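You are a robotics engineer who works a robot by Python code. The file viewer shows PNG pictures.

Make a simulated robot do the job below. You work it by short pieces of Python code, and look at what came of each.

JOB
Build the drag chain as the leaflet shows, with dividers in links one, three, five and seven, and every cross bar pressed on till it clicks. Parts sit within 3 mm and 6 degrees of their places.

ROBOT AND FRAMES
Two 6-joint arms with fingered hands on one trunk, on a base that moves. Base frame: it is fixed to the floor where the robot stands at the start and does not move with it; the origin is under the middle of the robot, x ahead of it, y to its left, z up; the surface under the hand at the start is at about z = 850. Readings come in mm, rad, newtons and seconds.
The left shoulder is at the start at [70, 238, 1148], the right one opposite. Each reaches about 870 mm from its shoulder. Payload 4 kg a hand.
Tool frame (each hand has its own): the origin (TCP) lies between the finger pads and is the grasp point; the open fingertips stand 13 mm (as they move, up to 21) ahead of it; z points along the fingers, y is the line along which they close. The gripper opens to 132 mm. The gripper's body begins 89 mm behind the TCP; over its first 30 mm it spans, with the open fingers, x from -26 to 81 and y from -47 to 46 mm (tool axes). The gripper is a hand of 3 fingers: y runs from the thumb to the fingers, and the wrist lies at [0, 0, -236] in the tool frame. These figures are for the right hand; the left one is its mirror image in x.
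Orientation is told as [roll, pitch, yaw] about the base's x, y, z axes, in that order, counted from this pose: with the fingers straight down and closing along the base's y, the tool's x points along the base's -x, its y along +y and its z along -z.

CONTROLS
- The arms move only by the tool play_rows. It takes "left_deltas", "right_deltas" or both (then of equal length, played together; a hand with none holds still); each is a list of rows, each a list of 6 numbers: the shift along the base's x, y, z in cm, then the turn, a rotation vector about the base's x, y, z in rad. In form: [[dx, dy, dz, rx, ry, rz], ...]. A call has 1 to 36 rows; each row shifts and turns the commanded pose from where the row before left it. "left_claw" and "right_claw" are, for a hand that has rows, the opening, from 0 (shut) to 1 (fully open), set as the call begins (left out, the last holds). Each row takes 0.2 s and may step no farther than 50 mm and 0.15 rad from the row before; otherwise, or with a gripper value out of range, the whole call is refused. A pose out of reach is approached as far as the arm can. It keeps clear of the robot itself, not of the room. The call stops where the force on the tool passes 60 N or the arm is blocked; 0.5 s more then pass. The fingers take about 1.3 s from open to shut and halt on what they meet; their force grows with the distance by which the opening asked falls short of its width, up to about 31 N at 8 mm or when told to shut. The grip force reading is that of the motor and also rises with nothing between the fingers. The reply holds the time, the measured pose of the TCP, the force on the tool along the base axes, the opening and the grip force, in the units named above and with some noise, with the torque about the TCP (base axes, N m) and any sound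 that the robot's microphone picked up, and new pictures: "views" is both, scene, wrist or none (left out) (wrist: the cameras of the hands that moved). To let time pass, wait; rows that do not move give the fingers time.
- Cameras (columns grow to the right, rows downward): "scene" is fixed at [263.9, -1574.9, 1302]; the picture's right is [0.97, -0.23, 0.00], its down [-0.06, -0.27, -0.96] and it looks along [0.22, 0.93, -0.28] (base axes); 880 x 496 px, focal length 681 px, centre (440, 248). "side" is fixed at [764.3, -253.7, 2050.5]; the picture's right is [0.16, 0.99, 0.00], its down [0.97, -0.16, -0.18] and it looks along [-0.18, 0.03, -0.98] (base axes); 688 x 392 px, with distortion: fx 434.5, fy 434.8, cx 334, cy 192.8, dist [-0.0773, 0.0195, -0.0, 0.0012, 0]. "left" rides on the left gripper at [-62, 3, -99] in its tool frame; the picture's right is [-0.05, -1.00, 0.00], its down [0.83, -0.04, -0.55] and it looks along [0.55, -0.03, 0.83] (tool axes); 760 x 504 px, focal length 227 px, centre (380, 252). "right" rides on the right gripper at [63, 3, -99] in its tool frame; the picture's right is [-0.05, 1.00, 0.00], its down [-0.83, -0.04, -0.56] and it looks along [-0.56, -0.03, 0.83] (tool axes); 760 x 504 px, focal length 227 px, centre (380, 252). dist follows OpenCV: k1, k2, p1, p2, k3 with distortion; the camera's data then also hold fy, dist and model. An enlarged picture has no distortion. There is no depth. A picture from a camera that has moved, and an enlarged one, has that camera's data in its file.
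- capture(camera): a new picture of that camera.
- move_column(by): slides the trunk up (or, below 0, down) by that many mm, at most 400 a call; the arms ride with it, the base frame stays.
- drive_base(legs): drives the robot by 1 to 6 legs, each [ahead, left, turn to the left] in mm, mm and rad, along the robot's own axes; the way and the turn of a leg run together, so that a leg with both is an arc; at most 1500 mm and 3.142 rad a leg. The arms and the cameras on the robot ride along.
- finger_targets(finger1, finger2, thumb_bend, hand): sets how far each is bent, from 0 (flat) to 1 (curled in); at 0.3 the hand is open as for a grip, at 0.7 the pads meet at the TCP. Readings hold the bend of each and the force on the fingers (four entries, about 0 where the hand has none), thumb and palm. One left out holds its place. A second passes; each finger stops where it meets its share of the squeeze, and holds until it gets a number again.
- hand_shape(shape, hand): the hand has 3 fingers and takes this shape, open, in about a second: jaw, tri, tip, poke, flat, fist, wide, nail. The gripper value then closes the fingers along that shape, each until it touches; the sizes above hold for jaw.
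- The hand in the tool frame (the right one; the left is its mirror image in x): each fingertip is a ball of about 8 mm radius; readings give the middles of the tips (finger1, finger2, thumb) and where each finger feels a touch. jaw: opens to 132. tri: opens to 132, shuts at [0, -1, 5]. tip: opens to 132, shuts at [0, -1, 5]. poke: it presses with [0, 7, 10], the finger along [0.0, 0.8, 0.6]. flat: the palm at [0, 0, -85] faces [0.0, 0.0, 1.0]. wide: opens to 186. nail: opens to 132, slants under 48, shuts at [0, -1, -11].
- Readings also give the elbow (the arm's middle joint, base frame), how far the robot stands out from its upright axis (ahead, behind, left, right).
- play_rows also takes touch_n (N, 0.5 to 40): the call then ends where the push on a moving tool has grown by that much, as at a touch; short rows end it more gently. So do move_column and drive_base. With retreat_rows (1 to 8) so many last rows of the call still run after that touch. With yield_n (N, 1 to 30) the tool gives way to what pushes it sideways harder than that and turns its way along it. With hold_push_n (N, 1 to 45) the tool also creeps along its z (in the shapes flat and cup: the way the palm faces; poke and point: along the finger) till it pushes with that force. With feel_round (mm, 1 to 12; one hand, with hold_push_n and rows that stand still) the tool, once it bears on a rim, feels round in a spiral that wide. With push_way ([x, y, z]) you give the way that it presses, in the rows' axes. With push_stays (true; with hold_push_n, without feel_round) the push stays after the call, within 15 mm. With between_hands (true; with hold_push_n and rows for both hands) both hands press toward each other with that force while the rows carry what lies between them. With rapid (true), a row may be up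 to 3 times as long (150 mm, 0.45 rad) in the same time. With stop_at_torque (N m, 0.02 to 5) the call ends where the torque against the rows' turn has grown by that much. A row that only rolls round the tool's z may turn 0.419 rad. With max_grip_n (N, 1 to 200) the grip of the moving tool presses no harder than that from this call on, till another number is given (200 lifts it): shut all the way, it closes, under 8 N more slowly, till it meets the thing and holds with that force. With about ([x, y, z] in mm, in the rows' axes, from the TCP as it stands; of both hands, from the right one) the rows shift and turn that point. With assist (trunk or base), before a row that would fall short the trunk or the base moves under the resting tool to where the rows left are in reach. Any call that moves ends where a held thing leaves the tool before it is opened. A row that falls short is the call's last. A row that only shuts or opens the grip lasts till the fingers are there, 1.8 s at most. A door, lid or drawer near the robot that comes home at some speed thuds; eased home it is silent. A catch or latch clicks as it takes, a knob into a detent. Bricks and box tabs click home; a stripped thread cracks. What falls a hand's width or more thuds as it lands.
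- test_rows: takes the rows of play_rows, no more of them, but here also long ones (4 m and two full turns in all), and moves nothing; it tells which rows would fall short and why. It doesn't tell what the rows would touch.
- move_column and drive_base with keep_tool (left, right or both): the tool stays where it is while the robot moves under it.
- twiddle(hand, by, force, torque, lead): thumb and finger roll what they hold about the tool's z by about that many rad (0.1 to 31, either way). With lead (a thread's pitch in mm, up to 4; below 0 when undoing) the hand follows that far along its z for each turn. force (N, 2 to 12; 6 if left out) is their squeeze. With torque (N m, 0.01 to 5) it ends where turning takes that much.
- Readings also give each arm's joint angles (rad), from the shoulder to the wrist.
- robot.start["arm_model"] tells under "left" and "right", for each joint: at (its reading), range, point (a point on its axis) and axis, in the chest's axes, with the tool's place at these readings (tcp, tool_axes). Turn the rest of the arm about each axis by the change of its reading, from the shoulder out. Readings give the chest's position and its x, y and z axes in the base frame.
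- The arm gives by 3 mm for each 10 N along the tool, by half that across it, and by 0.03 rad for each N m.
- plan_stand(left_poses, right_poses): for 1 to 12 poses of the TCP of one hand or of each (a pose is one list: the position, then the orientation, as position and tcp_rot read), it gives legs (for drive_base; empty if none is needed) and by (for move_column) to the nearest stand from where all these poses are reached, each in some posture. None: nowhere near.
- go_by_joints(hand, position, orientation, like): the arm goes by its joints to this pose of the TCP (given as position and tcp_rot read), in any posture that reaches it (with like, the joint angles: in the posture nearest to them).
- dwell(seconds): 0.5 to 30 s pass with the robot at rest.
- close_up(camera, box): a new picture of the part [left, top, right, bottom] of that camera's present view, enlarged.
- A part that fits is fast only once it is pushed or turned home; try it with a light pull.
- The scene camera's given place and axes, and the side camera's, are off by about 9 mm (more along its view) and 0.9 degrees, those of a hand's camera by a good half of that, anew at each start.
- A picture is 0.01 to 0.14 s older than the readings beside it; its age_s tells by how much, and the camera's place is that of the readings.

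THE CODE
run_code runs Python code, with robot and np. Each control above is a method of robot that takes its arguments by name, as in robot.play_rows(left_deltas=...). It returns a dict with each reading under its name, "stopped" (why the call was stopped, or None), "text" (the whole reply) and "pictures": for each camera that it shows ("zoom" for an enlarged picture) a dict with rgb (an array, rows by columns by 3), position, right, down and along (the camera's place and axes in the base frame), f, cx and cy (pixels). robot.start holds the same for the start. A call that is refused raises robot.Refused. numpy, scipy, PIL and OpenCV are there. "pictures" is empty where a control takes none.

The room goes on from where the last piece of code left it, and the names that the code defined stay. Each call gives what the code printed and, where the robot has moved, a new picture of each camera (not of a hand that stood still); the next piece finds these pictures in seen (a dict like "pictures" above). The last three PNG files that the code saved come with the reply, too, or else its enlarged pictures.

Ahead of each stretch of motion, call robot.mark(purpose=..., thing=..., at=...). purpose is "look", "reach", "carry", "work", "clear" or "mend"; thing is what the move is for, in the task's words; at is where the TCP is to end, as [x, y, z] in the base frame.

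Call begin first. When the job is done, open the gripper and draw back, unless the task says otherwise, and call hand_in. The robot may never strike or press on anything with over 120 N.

Request:
begin()

```text
The code runs in /workdir/runs/start0.
clock: 0.0
left_position: [313.6, 325.0, 1034.7]
left_tcp_rot: [0.0, 0.003, 0.002]
left_force: [0.2, -0.8, -0.9]
left_moment: [-0.01, 0.0, 0.0]
left_grip_width: 131.7
left_gripper_force: 0.0
left_shape: jaw
left_bend: [0.3, 0.3, 0.3]
left_finger forces: [0.0, 0.1, 0.0, 0.0, 0.1, 0.0]
left_fingertips: [[-12.0, 74.6, 5.4], [11.6, 74.2, 5.5], [0.3, -75.2, 4.4]]
left_joint angles: [0.241, 2.182, 0.0, 2.4, -0.963, 1.318, -0.897]
left_elbow: [52.8, 496.7, 1332.7]
right_position: [300.6, -452.7, 1169.4]
right_tcp_rot: [-0.001, 0.002, 0.001]
right_force: [0.4, 0.2, 0.1]
right_moment: [-0.01, 0.02, 0.01]
right_grip_width: 132.0
right_gripper_force: 0.0
right_shape: jaw
right_bend: [0.3, 0.3, 0.3]
right_finger forces: [0.0, 0.0, 0.0, 0.0, 0.0, 0.1]
right_fingertips: [[11.2, 74.3, 5.9], [-12.6, 73.9, 4.8], [-0.1, -74.5, 3.5]]
right_joint angles: [0.593, 1.951, 0.0, 1.948, -1.002, 1.99, 1.953]
right_elbow: [27.7, -535.4, 1262.7]
trunk travel left (down, up): [-593.0, 347.0]
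robot x, y, heading: [-3.8, -1.3, -0.001]
stands out: [401.0, 235.0, 581.0, 610.0]
chest position: [0.5, 0.3, 1147.9]
chest axes: [[1.0, 0.0, -0.0011], [0.0, 1.0, 0.0003], [0.0011, -0.0003, 1.0]]
at 0 s; pictures: scene, right, left, side
```

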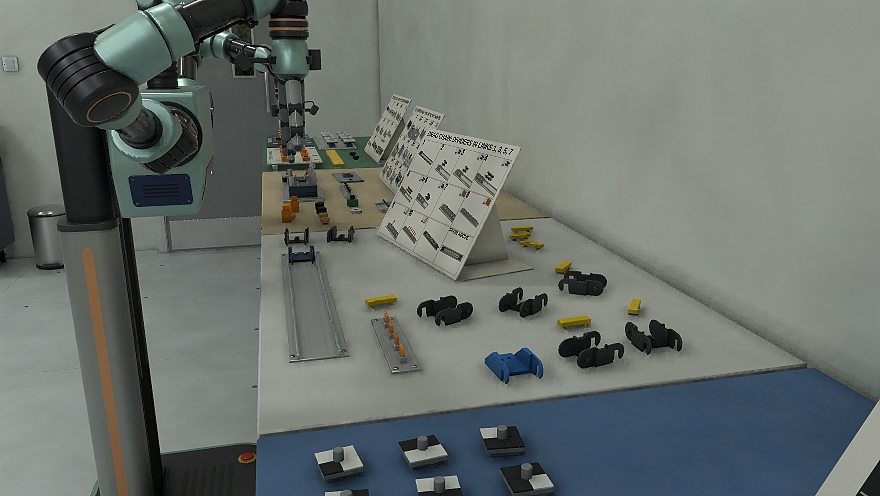

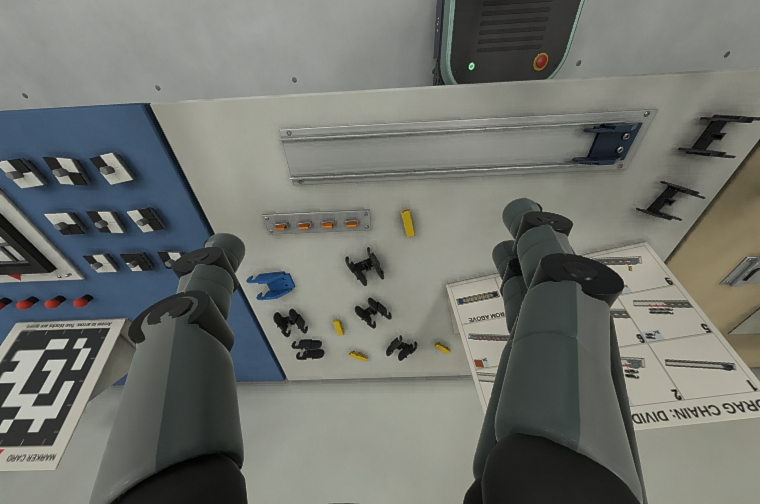

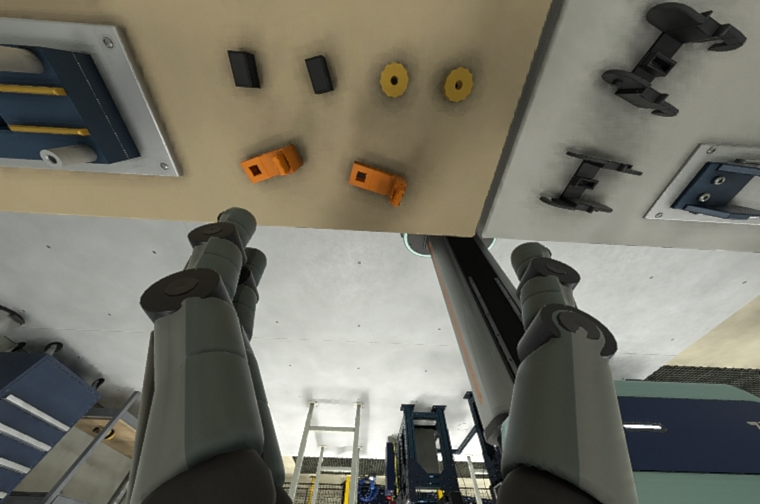

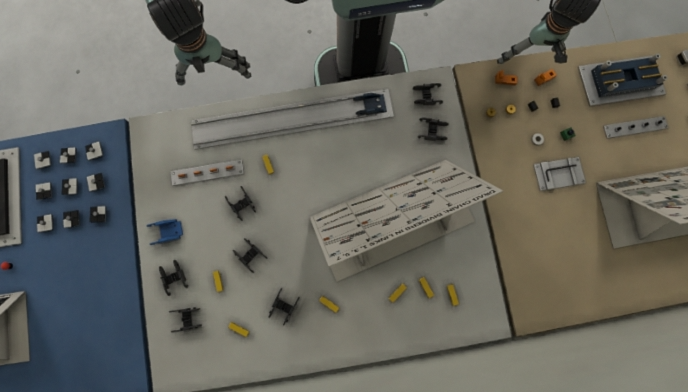

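```python
import os
print(robot.start.keys())
print(robot.start['arm_model'])
from PIL import Image
def save(p,name,scale=1):
    im=Image.fromarray(np.asarray(p['rgb']).astype(np.uint8))
    if scale!=1: im=im.resize((int(im.width*scale),int(im.height*scale)),Image.LANCZOS)
    im.save(name)
r=robot.close_up(camera='scene',box=[370,120,530,290]); save(r['pictures']['zoom'],'a.png'); print(r['text']); print(r['pictures']['zoom']['rgb'].shape)
r=robot.close_up(camera='side',box=[300,150,510,285]); save(r['pictures']['zoom'],'b.png')
r=robot.close_up(camera='right',box=[440,230,760,440]); save(r['pictures']['zoom'],'c.png')
```

```text
dict_keys(['stopped', 'text', 'clock', 'left_position', 'left_tcp_rot', 'left_force', 'left_moment', 'left_grip_width', 'left_gripper_force', 'left_shape', 'left_bend', 'left_finger forces', 'left_fingertips', 'left_joint angles', 'left_elbow', 'right_position', 'right_tcp_rot', 'right_force', 'right_moment', 'right_grip_width', 'right_gripper_force', 'right_shape', 'right_bend', 'right_finger forces', 'right_fingertips', 'right_joint angles', 'right_elbow', 'trunk travel left (down, up)', 'robot x, y, heading', 'stands out', 'chest position', 'chest axes', 'pictures', 'arm_model'])
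{'left': {'at': [0.24086, 2.18184, 0.0, 2.39983, -0.96395, 1.31842, -0.89745], 'range': [[-1.15192, 2.96706], [-0.40143, 2.56563], [0.0, 0.0], [0.03491, 2.51327], [-2.86234, 2.86234], [-2.00713, 2.00713], [-3.00197, 3.00197]], 'point': [[68.8, 168.2, 0.5], [68.8, 238.0, 0.4], [55.6, 316.8, 54.0], [53.8, 500.6, 186.1], [148.8, 456.2, 177.5], [311.3, 326.6, 124.2], [311.3, 326.6, 69.2]], 'axis': [[0.0, -1.0, 0.0003], [0.9709, 0.0001, 0.2396], [0.0, 0.0, 0.0], [0.1963, 0.5735, -0.7954], [-0.7572, 0.604, 0.2486], [0.6236, 0.7817, 0.0004], [-0.0012, 0.0004, 1.0]], 'slides': [False, False, False, False, False, False, False], 'tcp': [311.6, 326.5, -112.2], 'tool_axes': [[-1.0, 0.0, -0.0012], [0.0, 1.0, -0.0004], [0.0012, -0.0004, -1.0]]}, 'right': {'at': [0.59324, 1.95128, 0.0, 1.94691, -1.00252, 1.98985, 1.95337], 'range': [[-1.15192, 2.96706], [-0.40143, 2.56563], [0.0, 0.0], [0.03491, 2.51327], [-2.86234, 2.86234], [-2.00713, 2.00713], [-3.00197, 3.00197]], 'point': [[68.8, -167.5, 0.6], [68.8, -237.3, 0.6], [48.8, -326.6, 30.2], [26.9, -534.9, 116.0], [115.7, -526.3, 171.9], [297.4, -453.1, 259.4], [297.5, -453.1, 204.4]], 'axis': [[0.0, -1.0, 0.0003], [-0.8285, -0.0002, -0.56], [0.0, 0.0, 0.0], [-0.5199, 0.3716, 0.7691], [0.847, 0.3412, 0.4077], [-0.3733, 0.9277, -0.0008], [0.0012, -0.0004, -1.0]], 'slides': [False, False, False, False, False, False, False], 'tcp': [297.7, -453.2, 23.0], 'tool_axes': [[-1.0, 0.0, -0.0012], [0.0, 1.0, -0.0004], [0.0012, -0.0004, -1.0]]}}
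2.92 times; it has an f, cx and cy of its own
(496, 880, 3)
at 0 s; pictures: a.png, b.png, c.png
```

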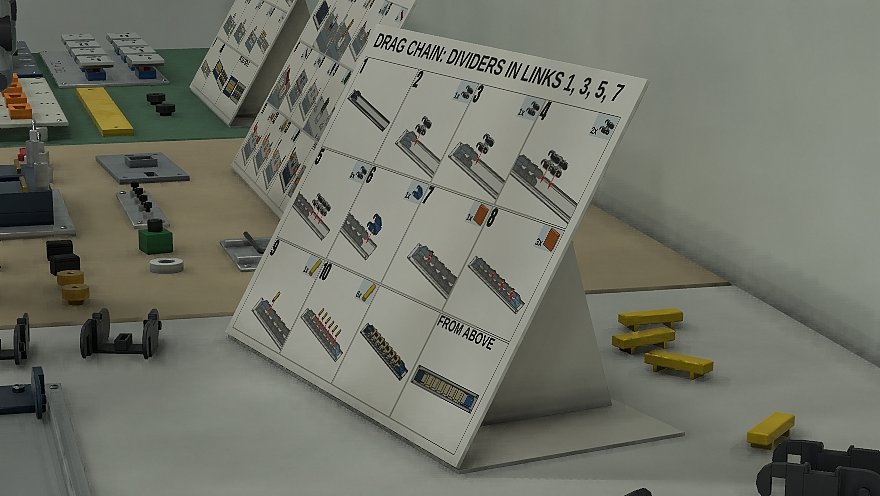

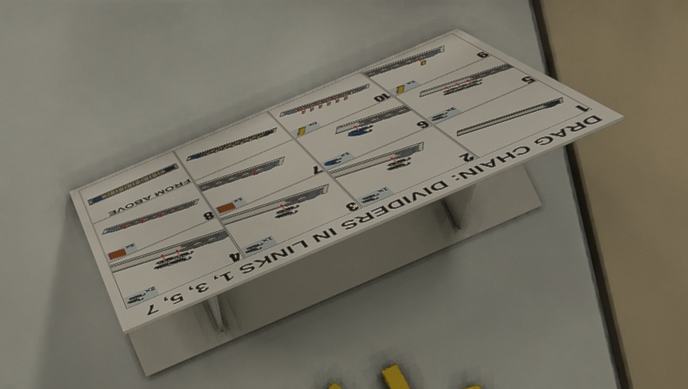

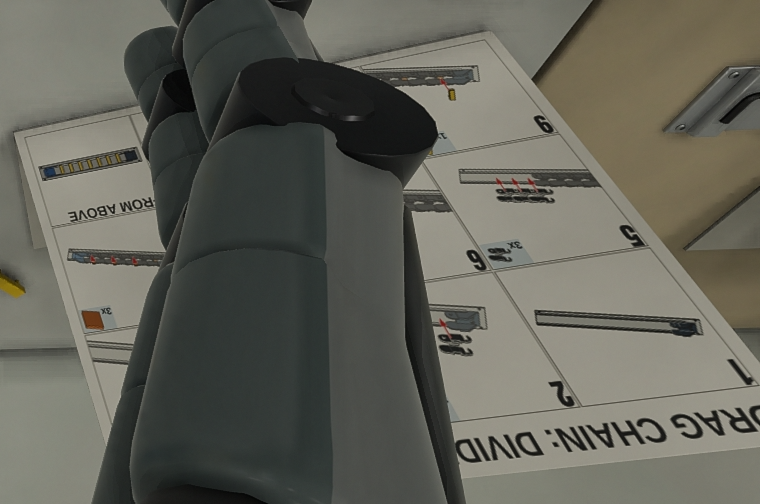

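```python
def zoom(cam,box,name=None,scale=1):
    r=robot.close_up(camera=cam,box=[float(b) for b in box]); p=r['pictures']['zoom']
    if name: save(p,name,scale)
    return p
p=zoom('scene',[390,135,536,217],'a.png',1.8)
p=zoom('scene',[375,165,521,247],'b.png',1.8)
p=zoom('scene',[365,200,511,282],'c.png',1.8)
```

```text
at 0 s; pictures: a.png, b.png, c.png
```

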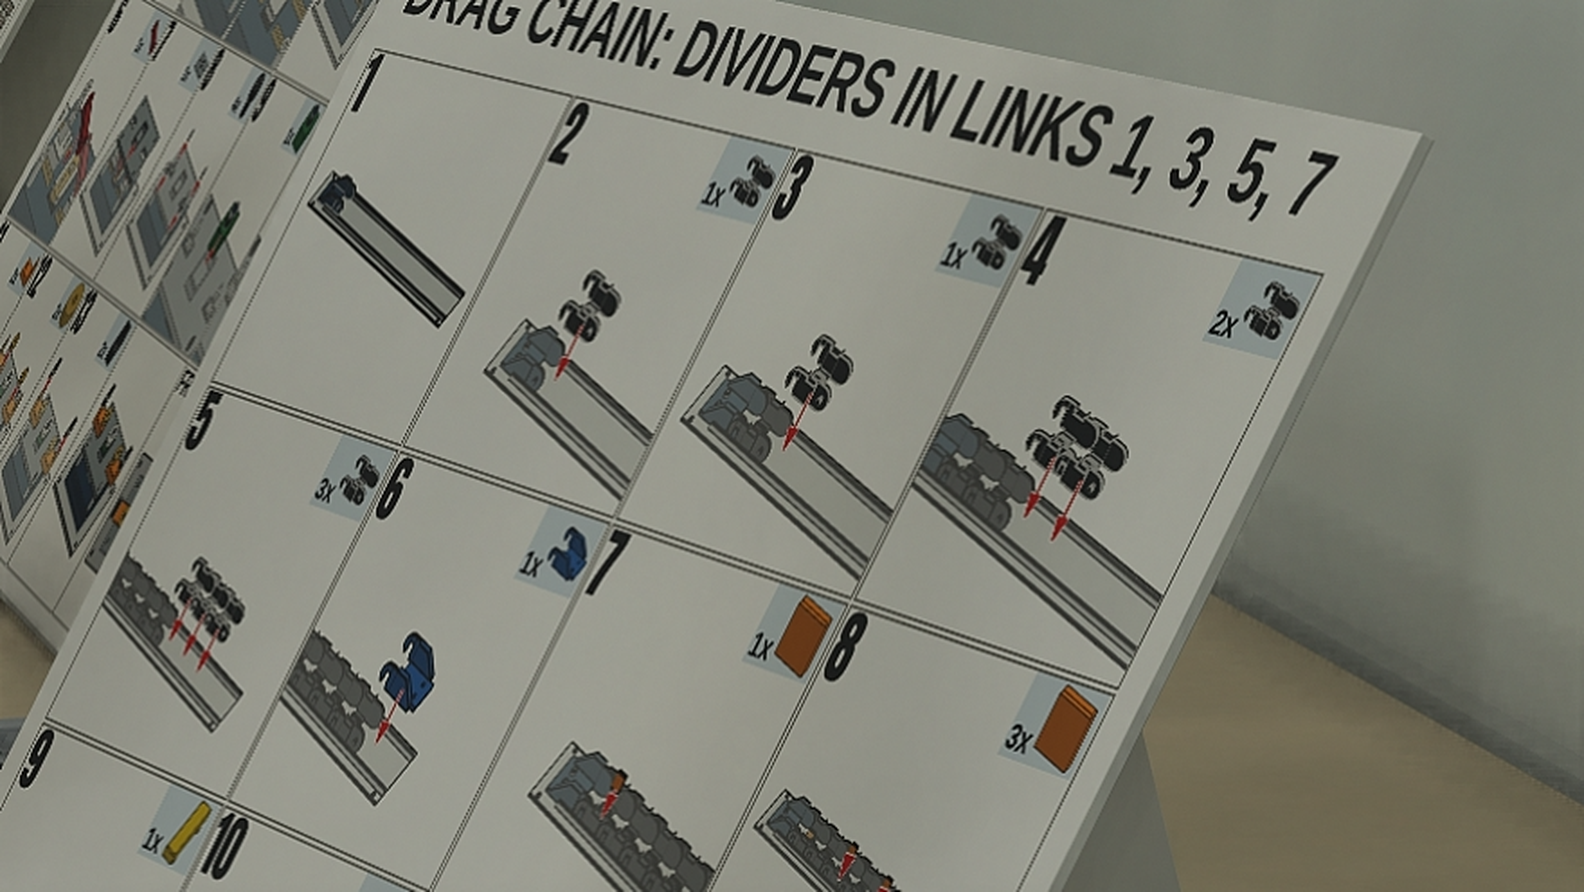

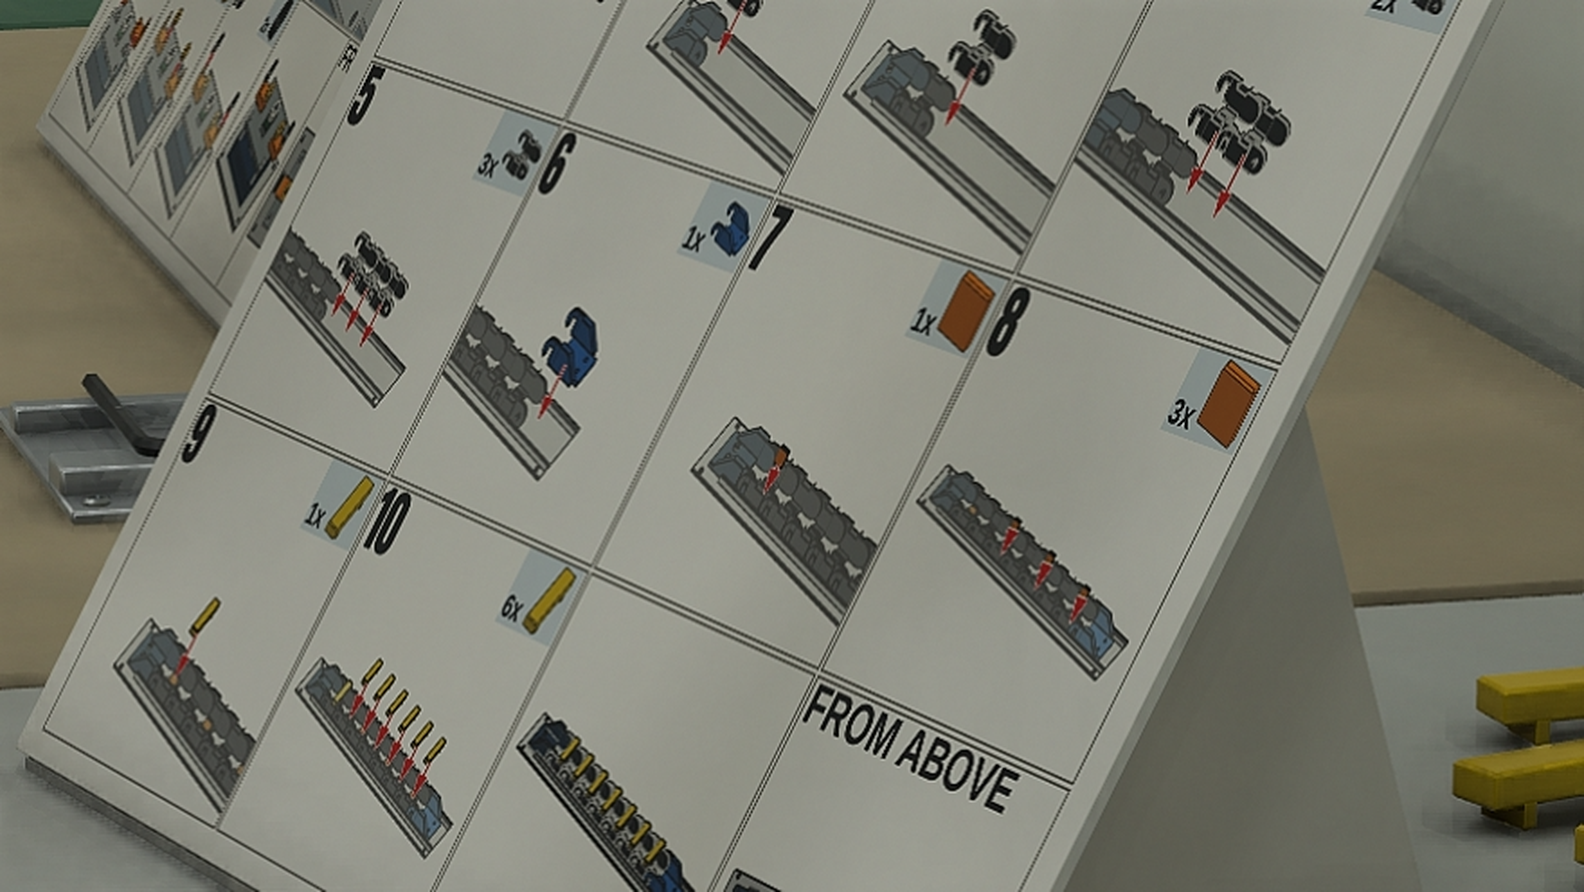

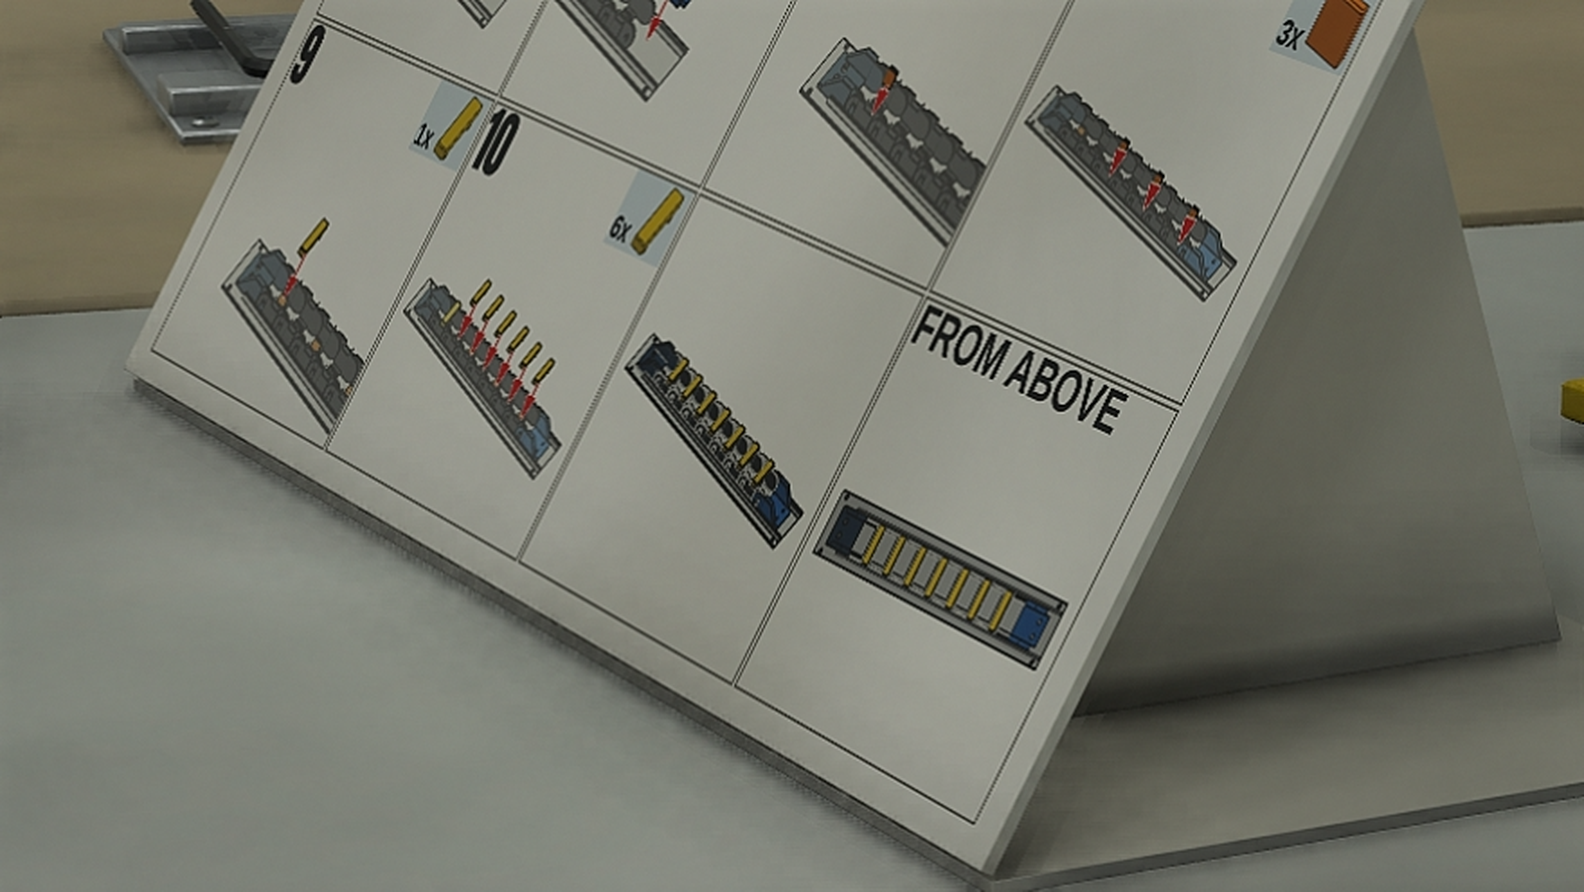

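```python
p=zoom('scene',[545,300,691,382],'a.png',1.8)
p=zoom('scene',[410,270,556,352],'b.png',1.8)
p=zoom('scene',[250,205,396,287],'c.png',1.8)
```

```text
at 0 s; pictures: a.png, b.png, c.png
```

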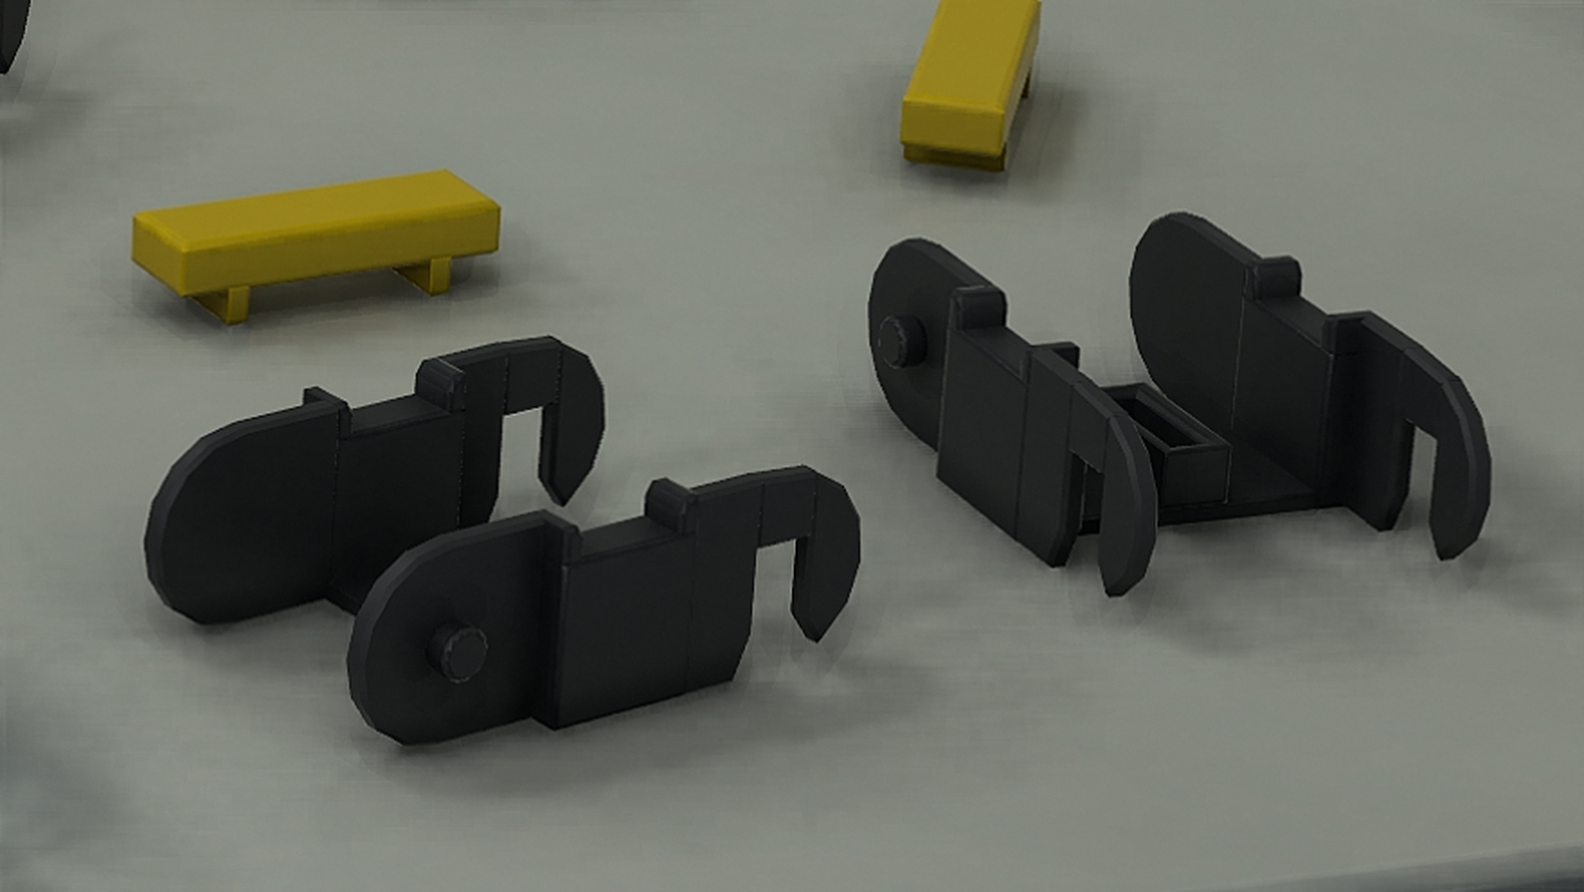

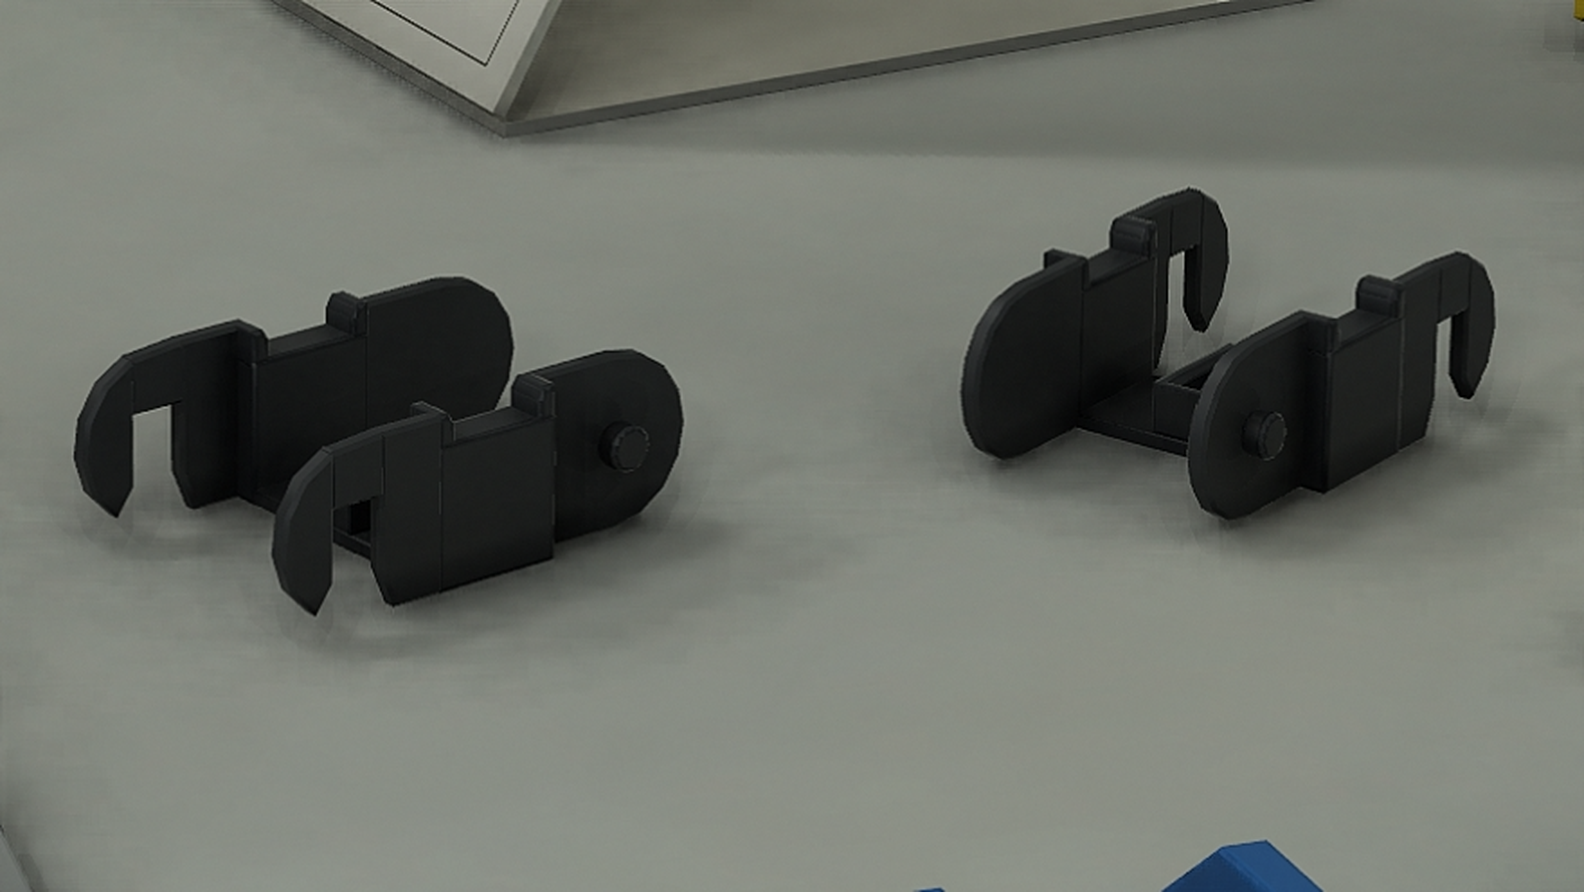

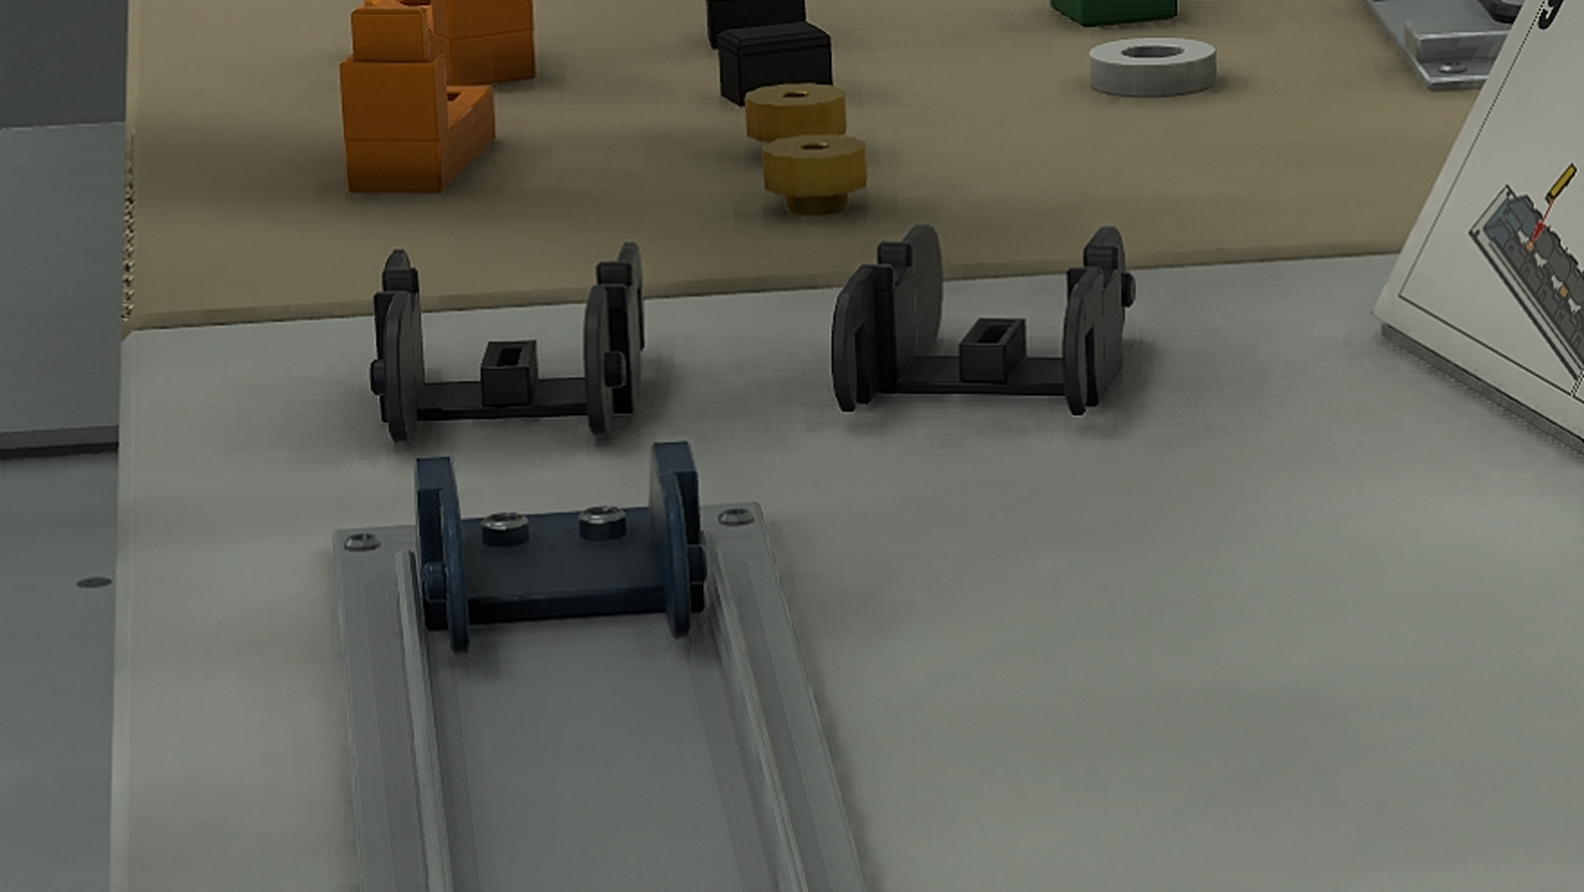

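```python
p=zoom('left',[590,0,760,130],'a.png',1.6)
p=zoom('left',[530,120,760,250],'b.png',1.6)
p=zoom('right',[560,95,690,180],'c.png',1.6)
```

```text
at 0 s; pictures: a.png, b.png, c.png
```

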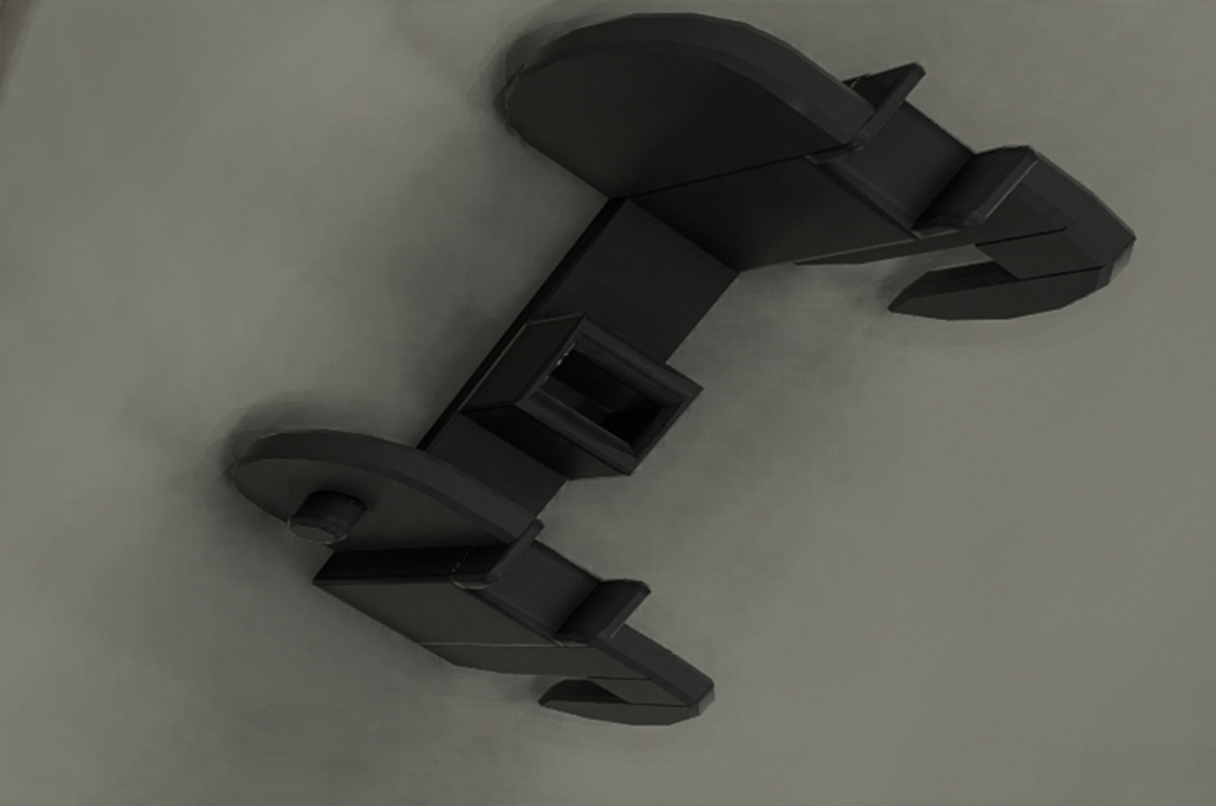

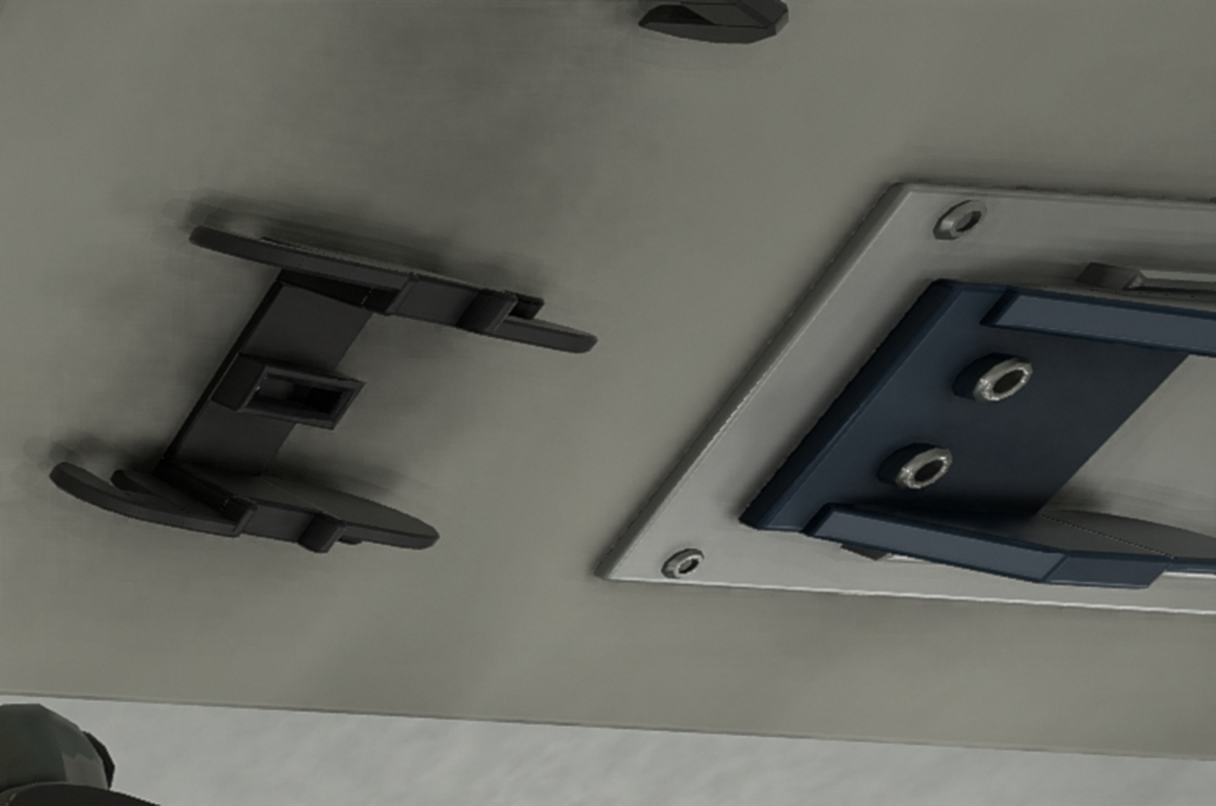

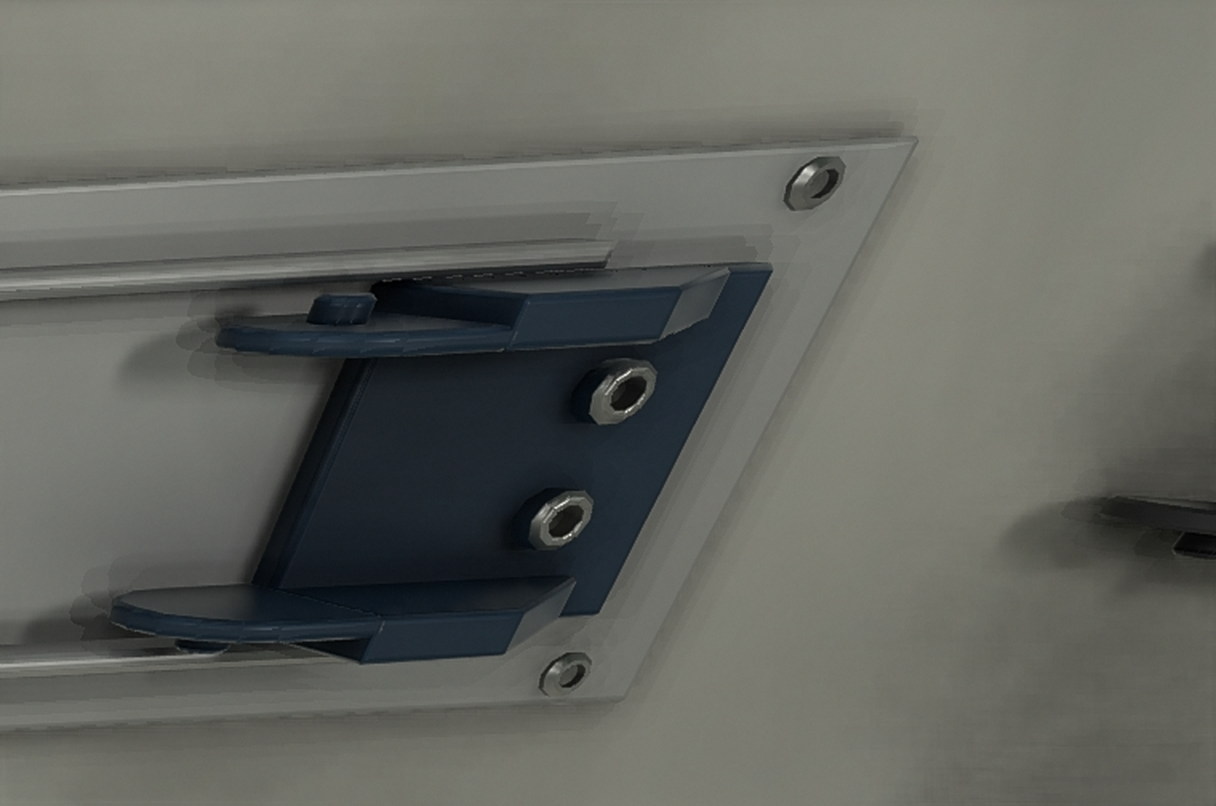

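```python
p=zoom('scene',[330,295,476,377],'a.png',1.8)
p=zoom('scene',[450,320,596,402],'b.png',1.8)
p=zoom('right',[240,195,430,315],'c.png',2)
```

```text
at 0 s; pictures: a.png, b.png, c.png
```

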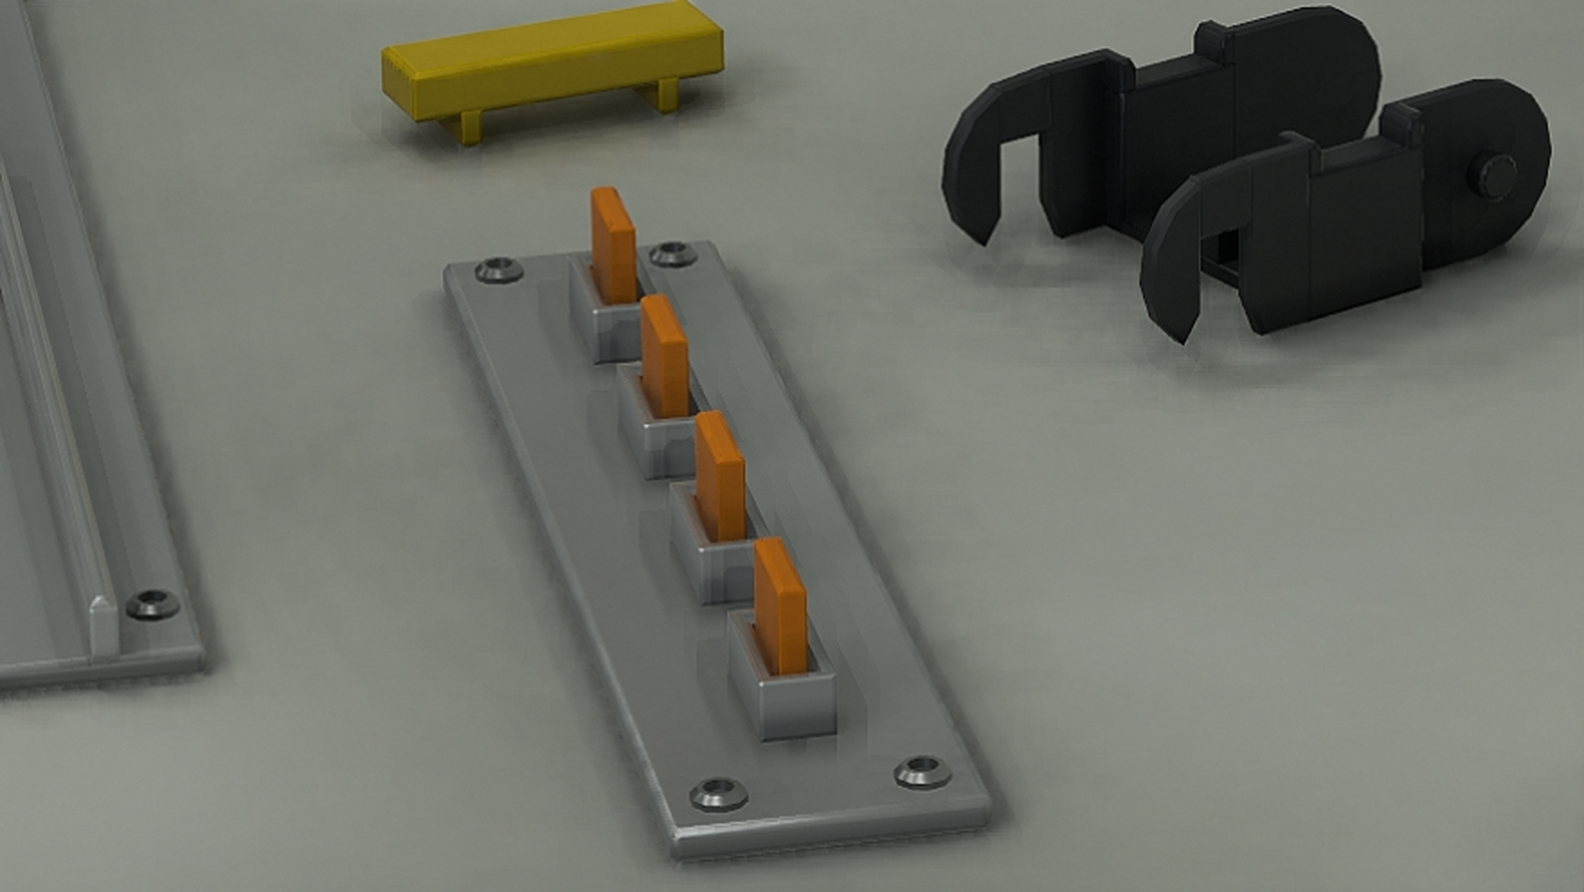

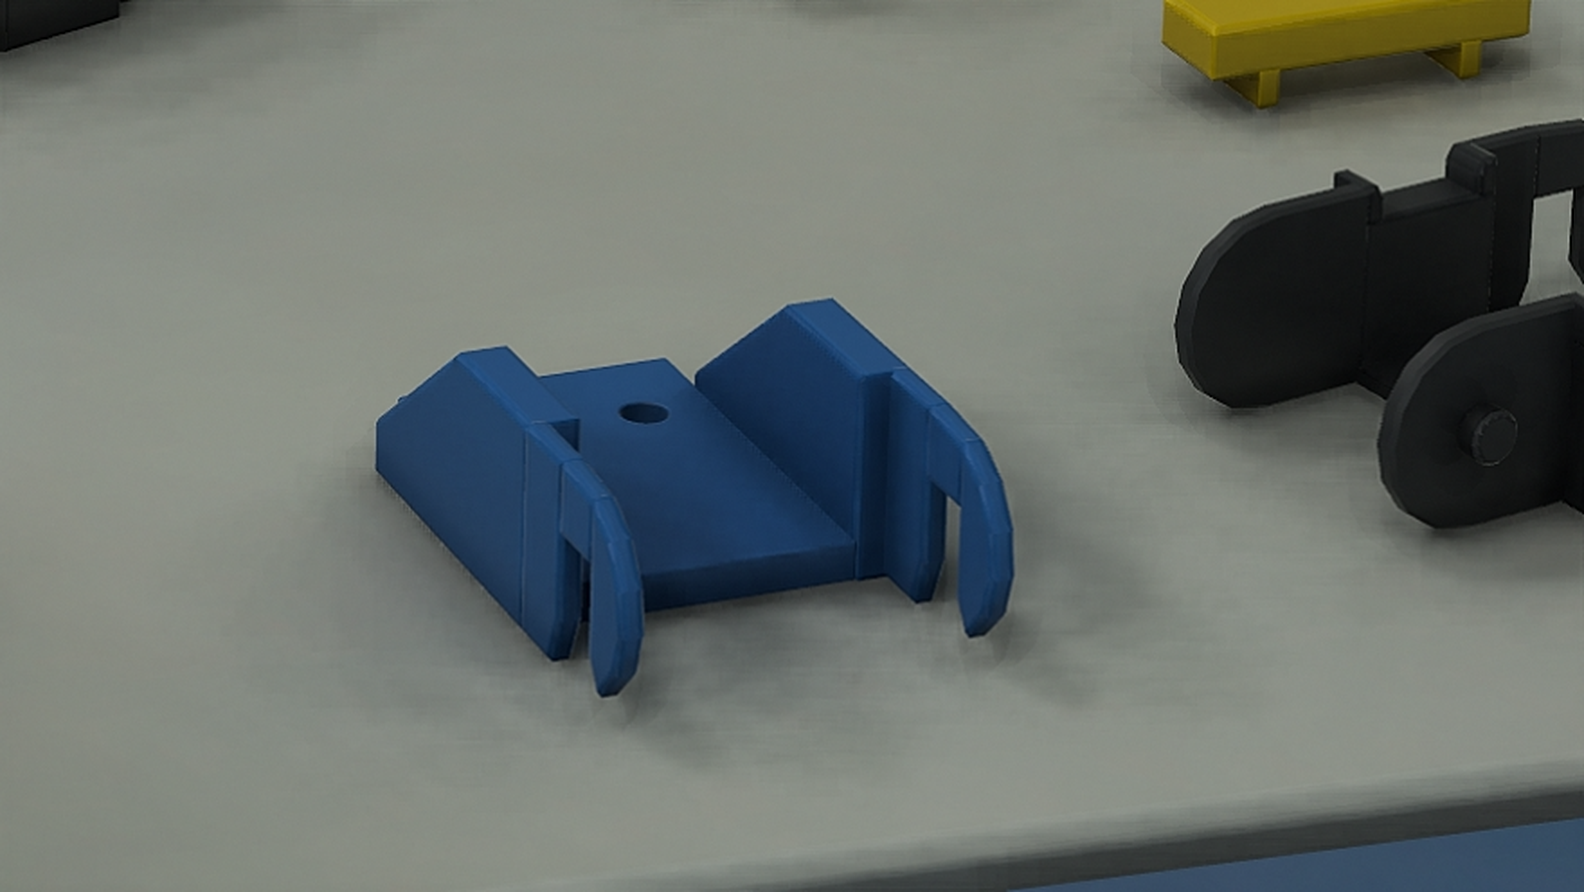

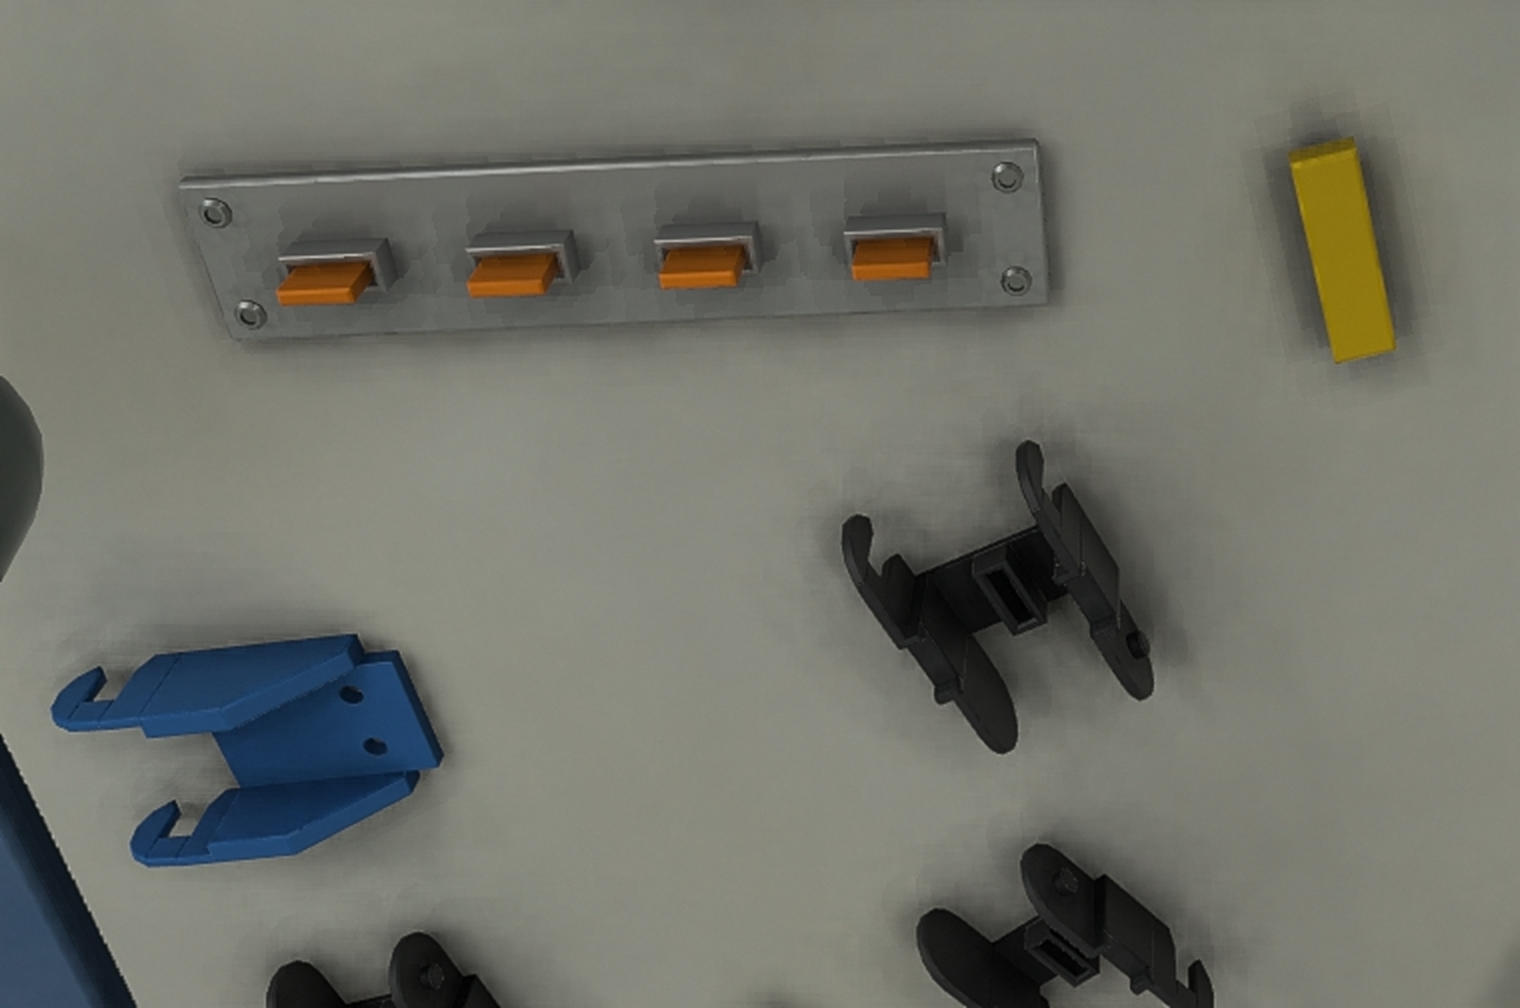

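```python
p=zoom('side',[135,180,335,350],'a.png',2.2)
p=zoom('side',[170,70,460,200],'b.png',2.2)
p=zoom('side',[300,240,500,340],'c.png',2)
print({k:v for k,v in p.items() if k!='rgb'})
for c,p in robot.start['pictures'].items(): print(c,{k:v for k,v in p.items() if k!='rgb'})
```

```text
{'position': array([ 764.3, -253.7, 2050.5]), 'right': array([0.1633, 0.9866, 0.    ]), 'down': array([ 0.9709, -0.1607, -0.1775]), 'along': array([-0.1751,  0.029 , -0.9841]), 'f': 1469.7, 'cx': 116.2, 'cy': -139.2, 'age_s': 0.022}
scene {'position': array([  263.9, -1574.9,  1302. ]), 'right': array([ 0.9723, -0.2336,  0.    ]), 'down': array([-0.0645, -0.2683, -0.9612]), 'along': array([ 0.2245,  0.9346, -0.276 ]), 'f': 681.4, 'cx': 440.0, 'cy': 248.0, 'age_s': 0.026}
right {'position': array([ 238.5, -450.5, 1268.8]), 'right': array([ 0.052 ,  0.9986, -0.001 ]), 'down': array([ 0.8307, -0.0426,  0.5551]), 'along': array([ 0.5542, -0.0297, -0.8319]), 'f': 227.1, 'cx': 380.0, 'cy': 252.0, 'age_s': 0.031}
left {'position': array([ 374.6,  329.4, 1132.5]), 'right': array([ 0.052 , -0.9986,  0.    ]), 'down': array([-0.8304, -0.0432,  0.5556]), 'along': array([-0.5548, -0.0288, -0.8315]), 'f': 227.1, 'cx': 380.0, 'cy': 252.0, 'age_s': 0.022}
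side {'position': array([ 764.3, -253.7, 2050.5]), 'right': array([0.1633, 0.9866, 0.    ]), 'down': array([ 0.9709, -0.1607, -0.1775]), 'along': array([-0.1751,  0.029 , -0.9841]), 'f': 434.5, 'cx': 334.0, 'cy': 192.8, 'fy': 434.8, 'dist': array([-0.0773,  0.0195, -0.    ,  0.0012,  0.    ]), 'model': 'radial', 'age_s': 0.022}
at 0 s; pictures: a.png, b.png, c.png
```

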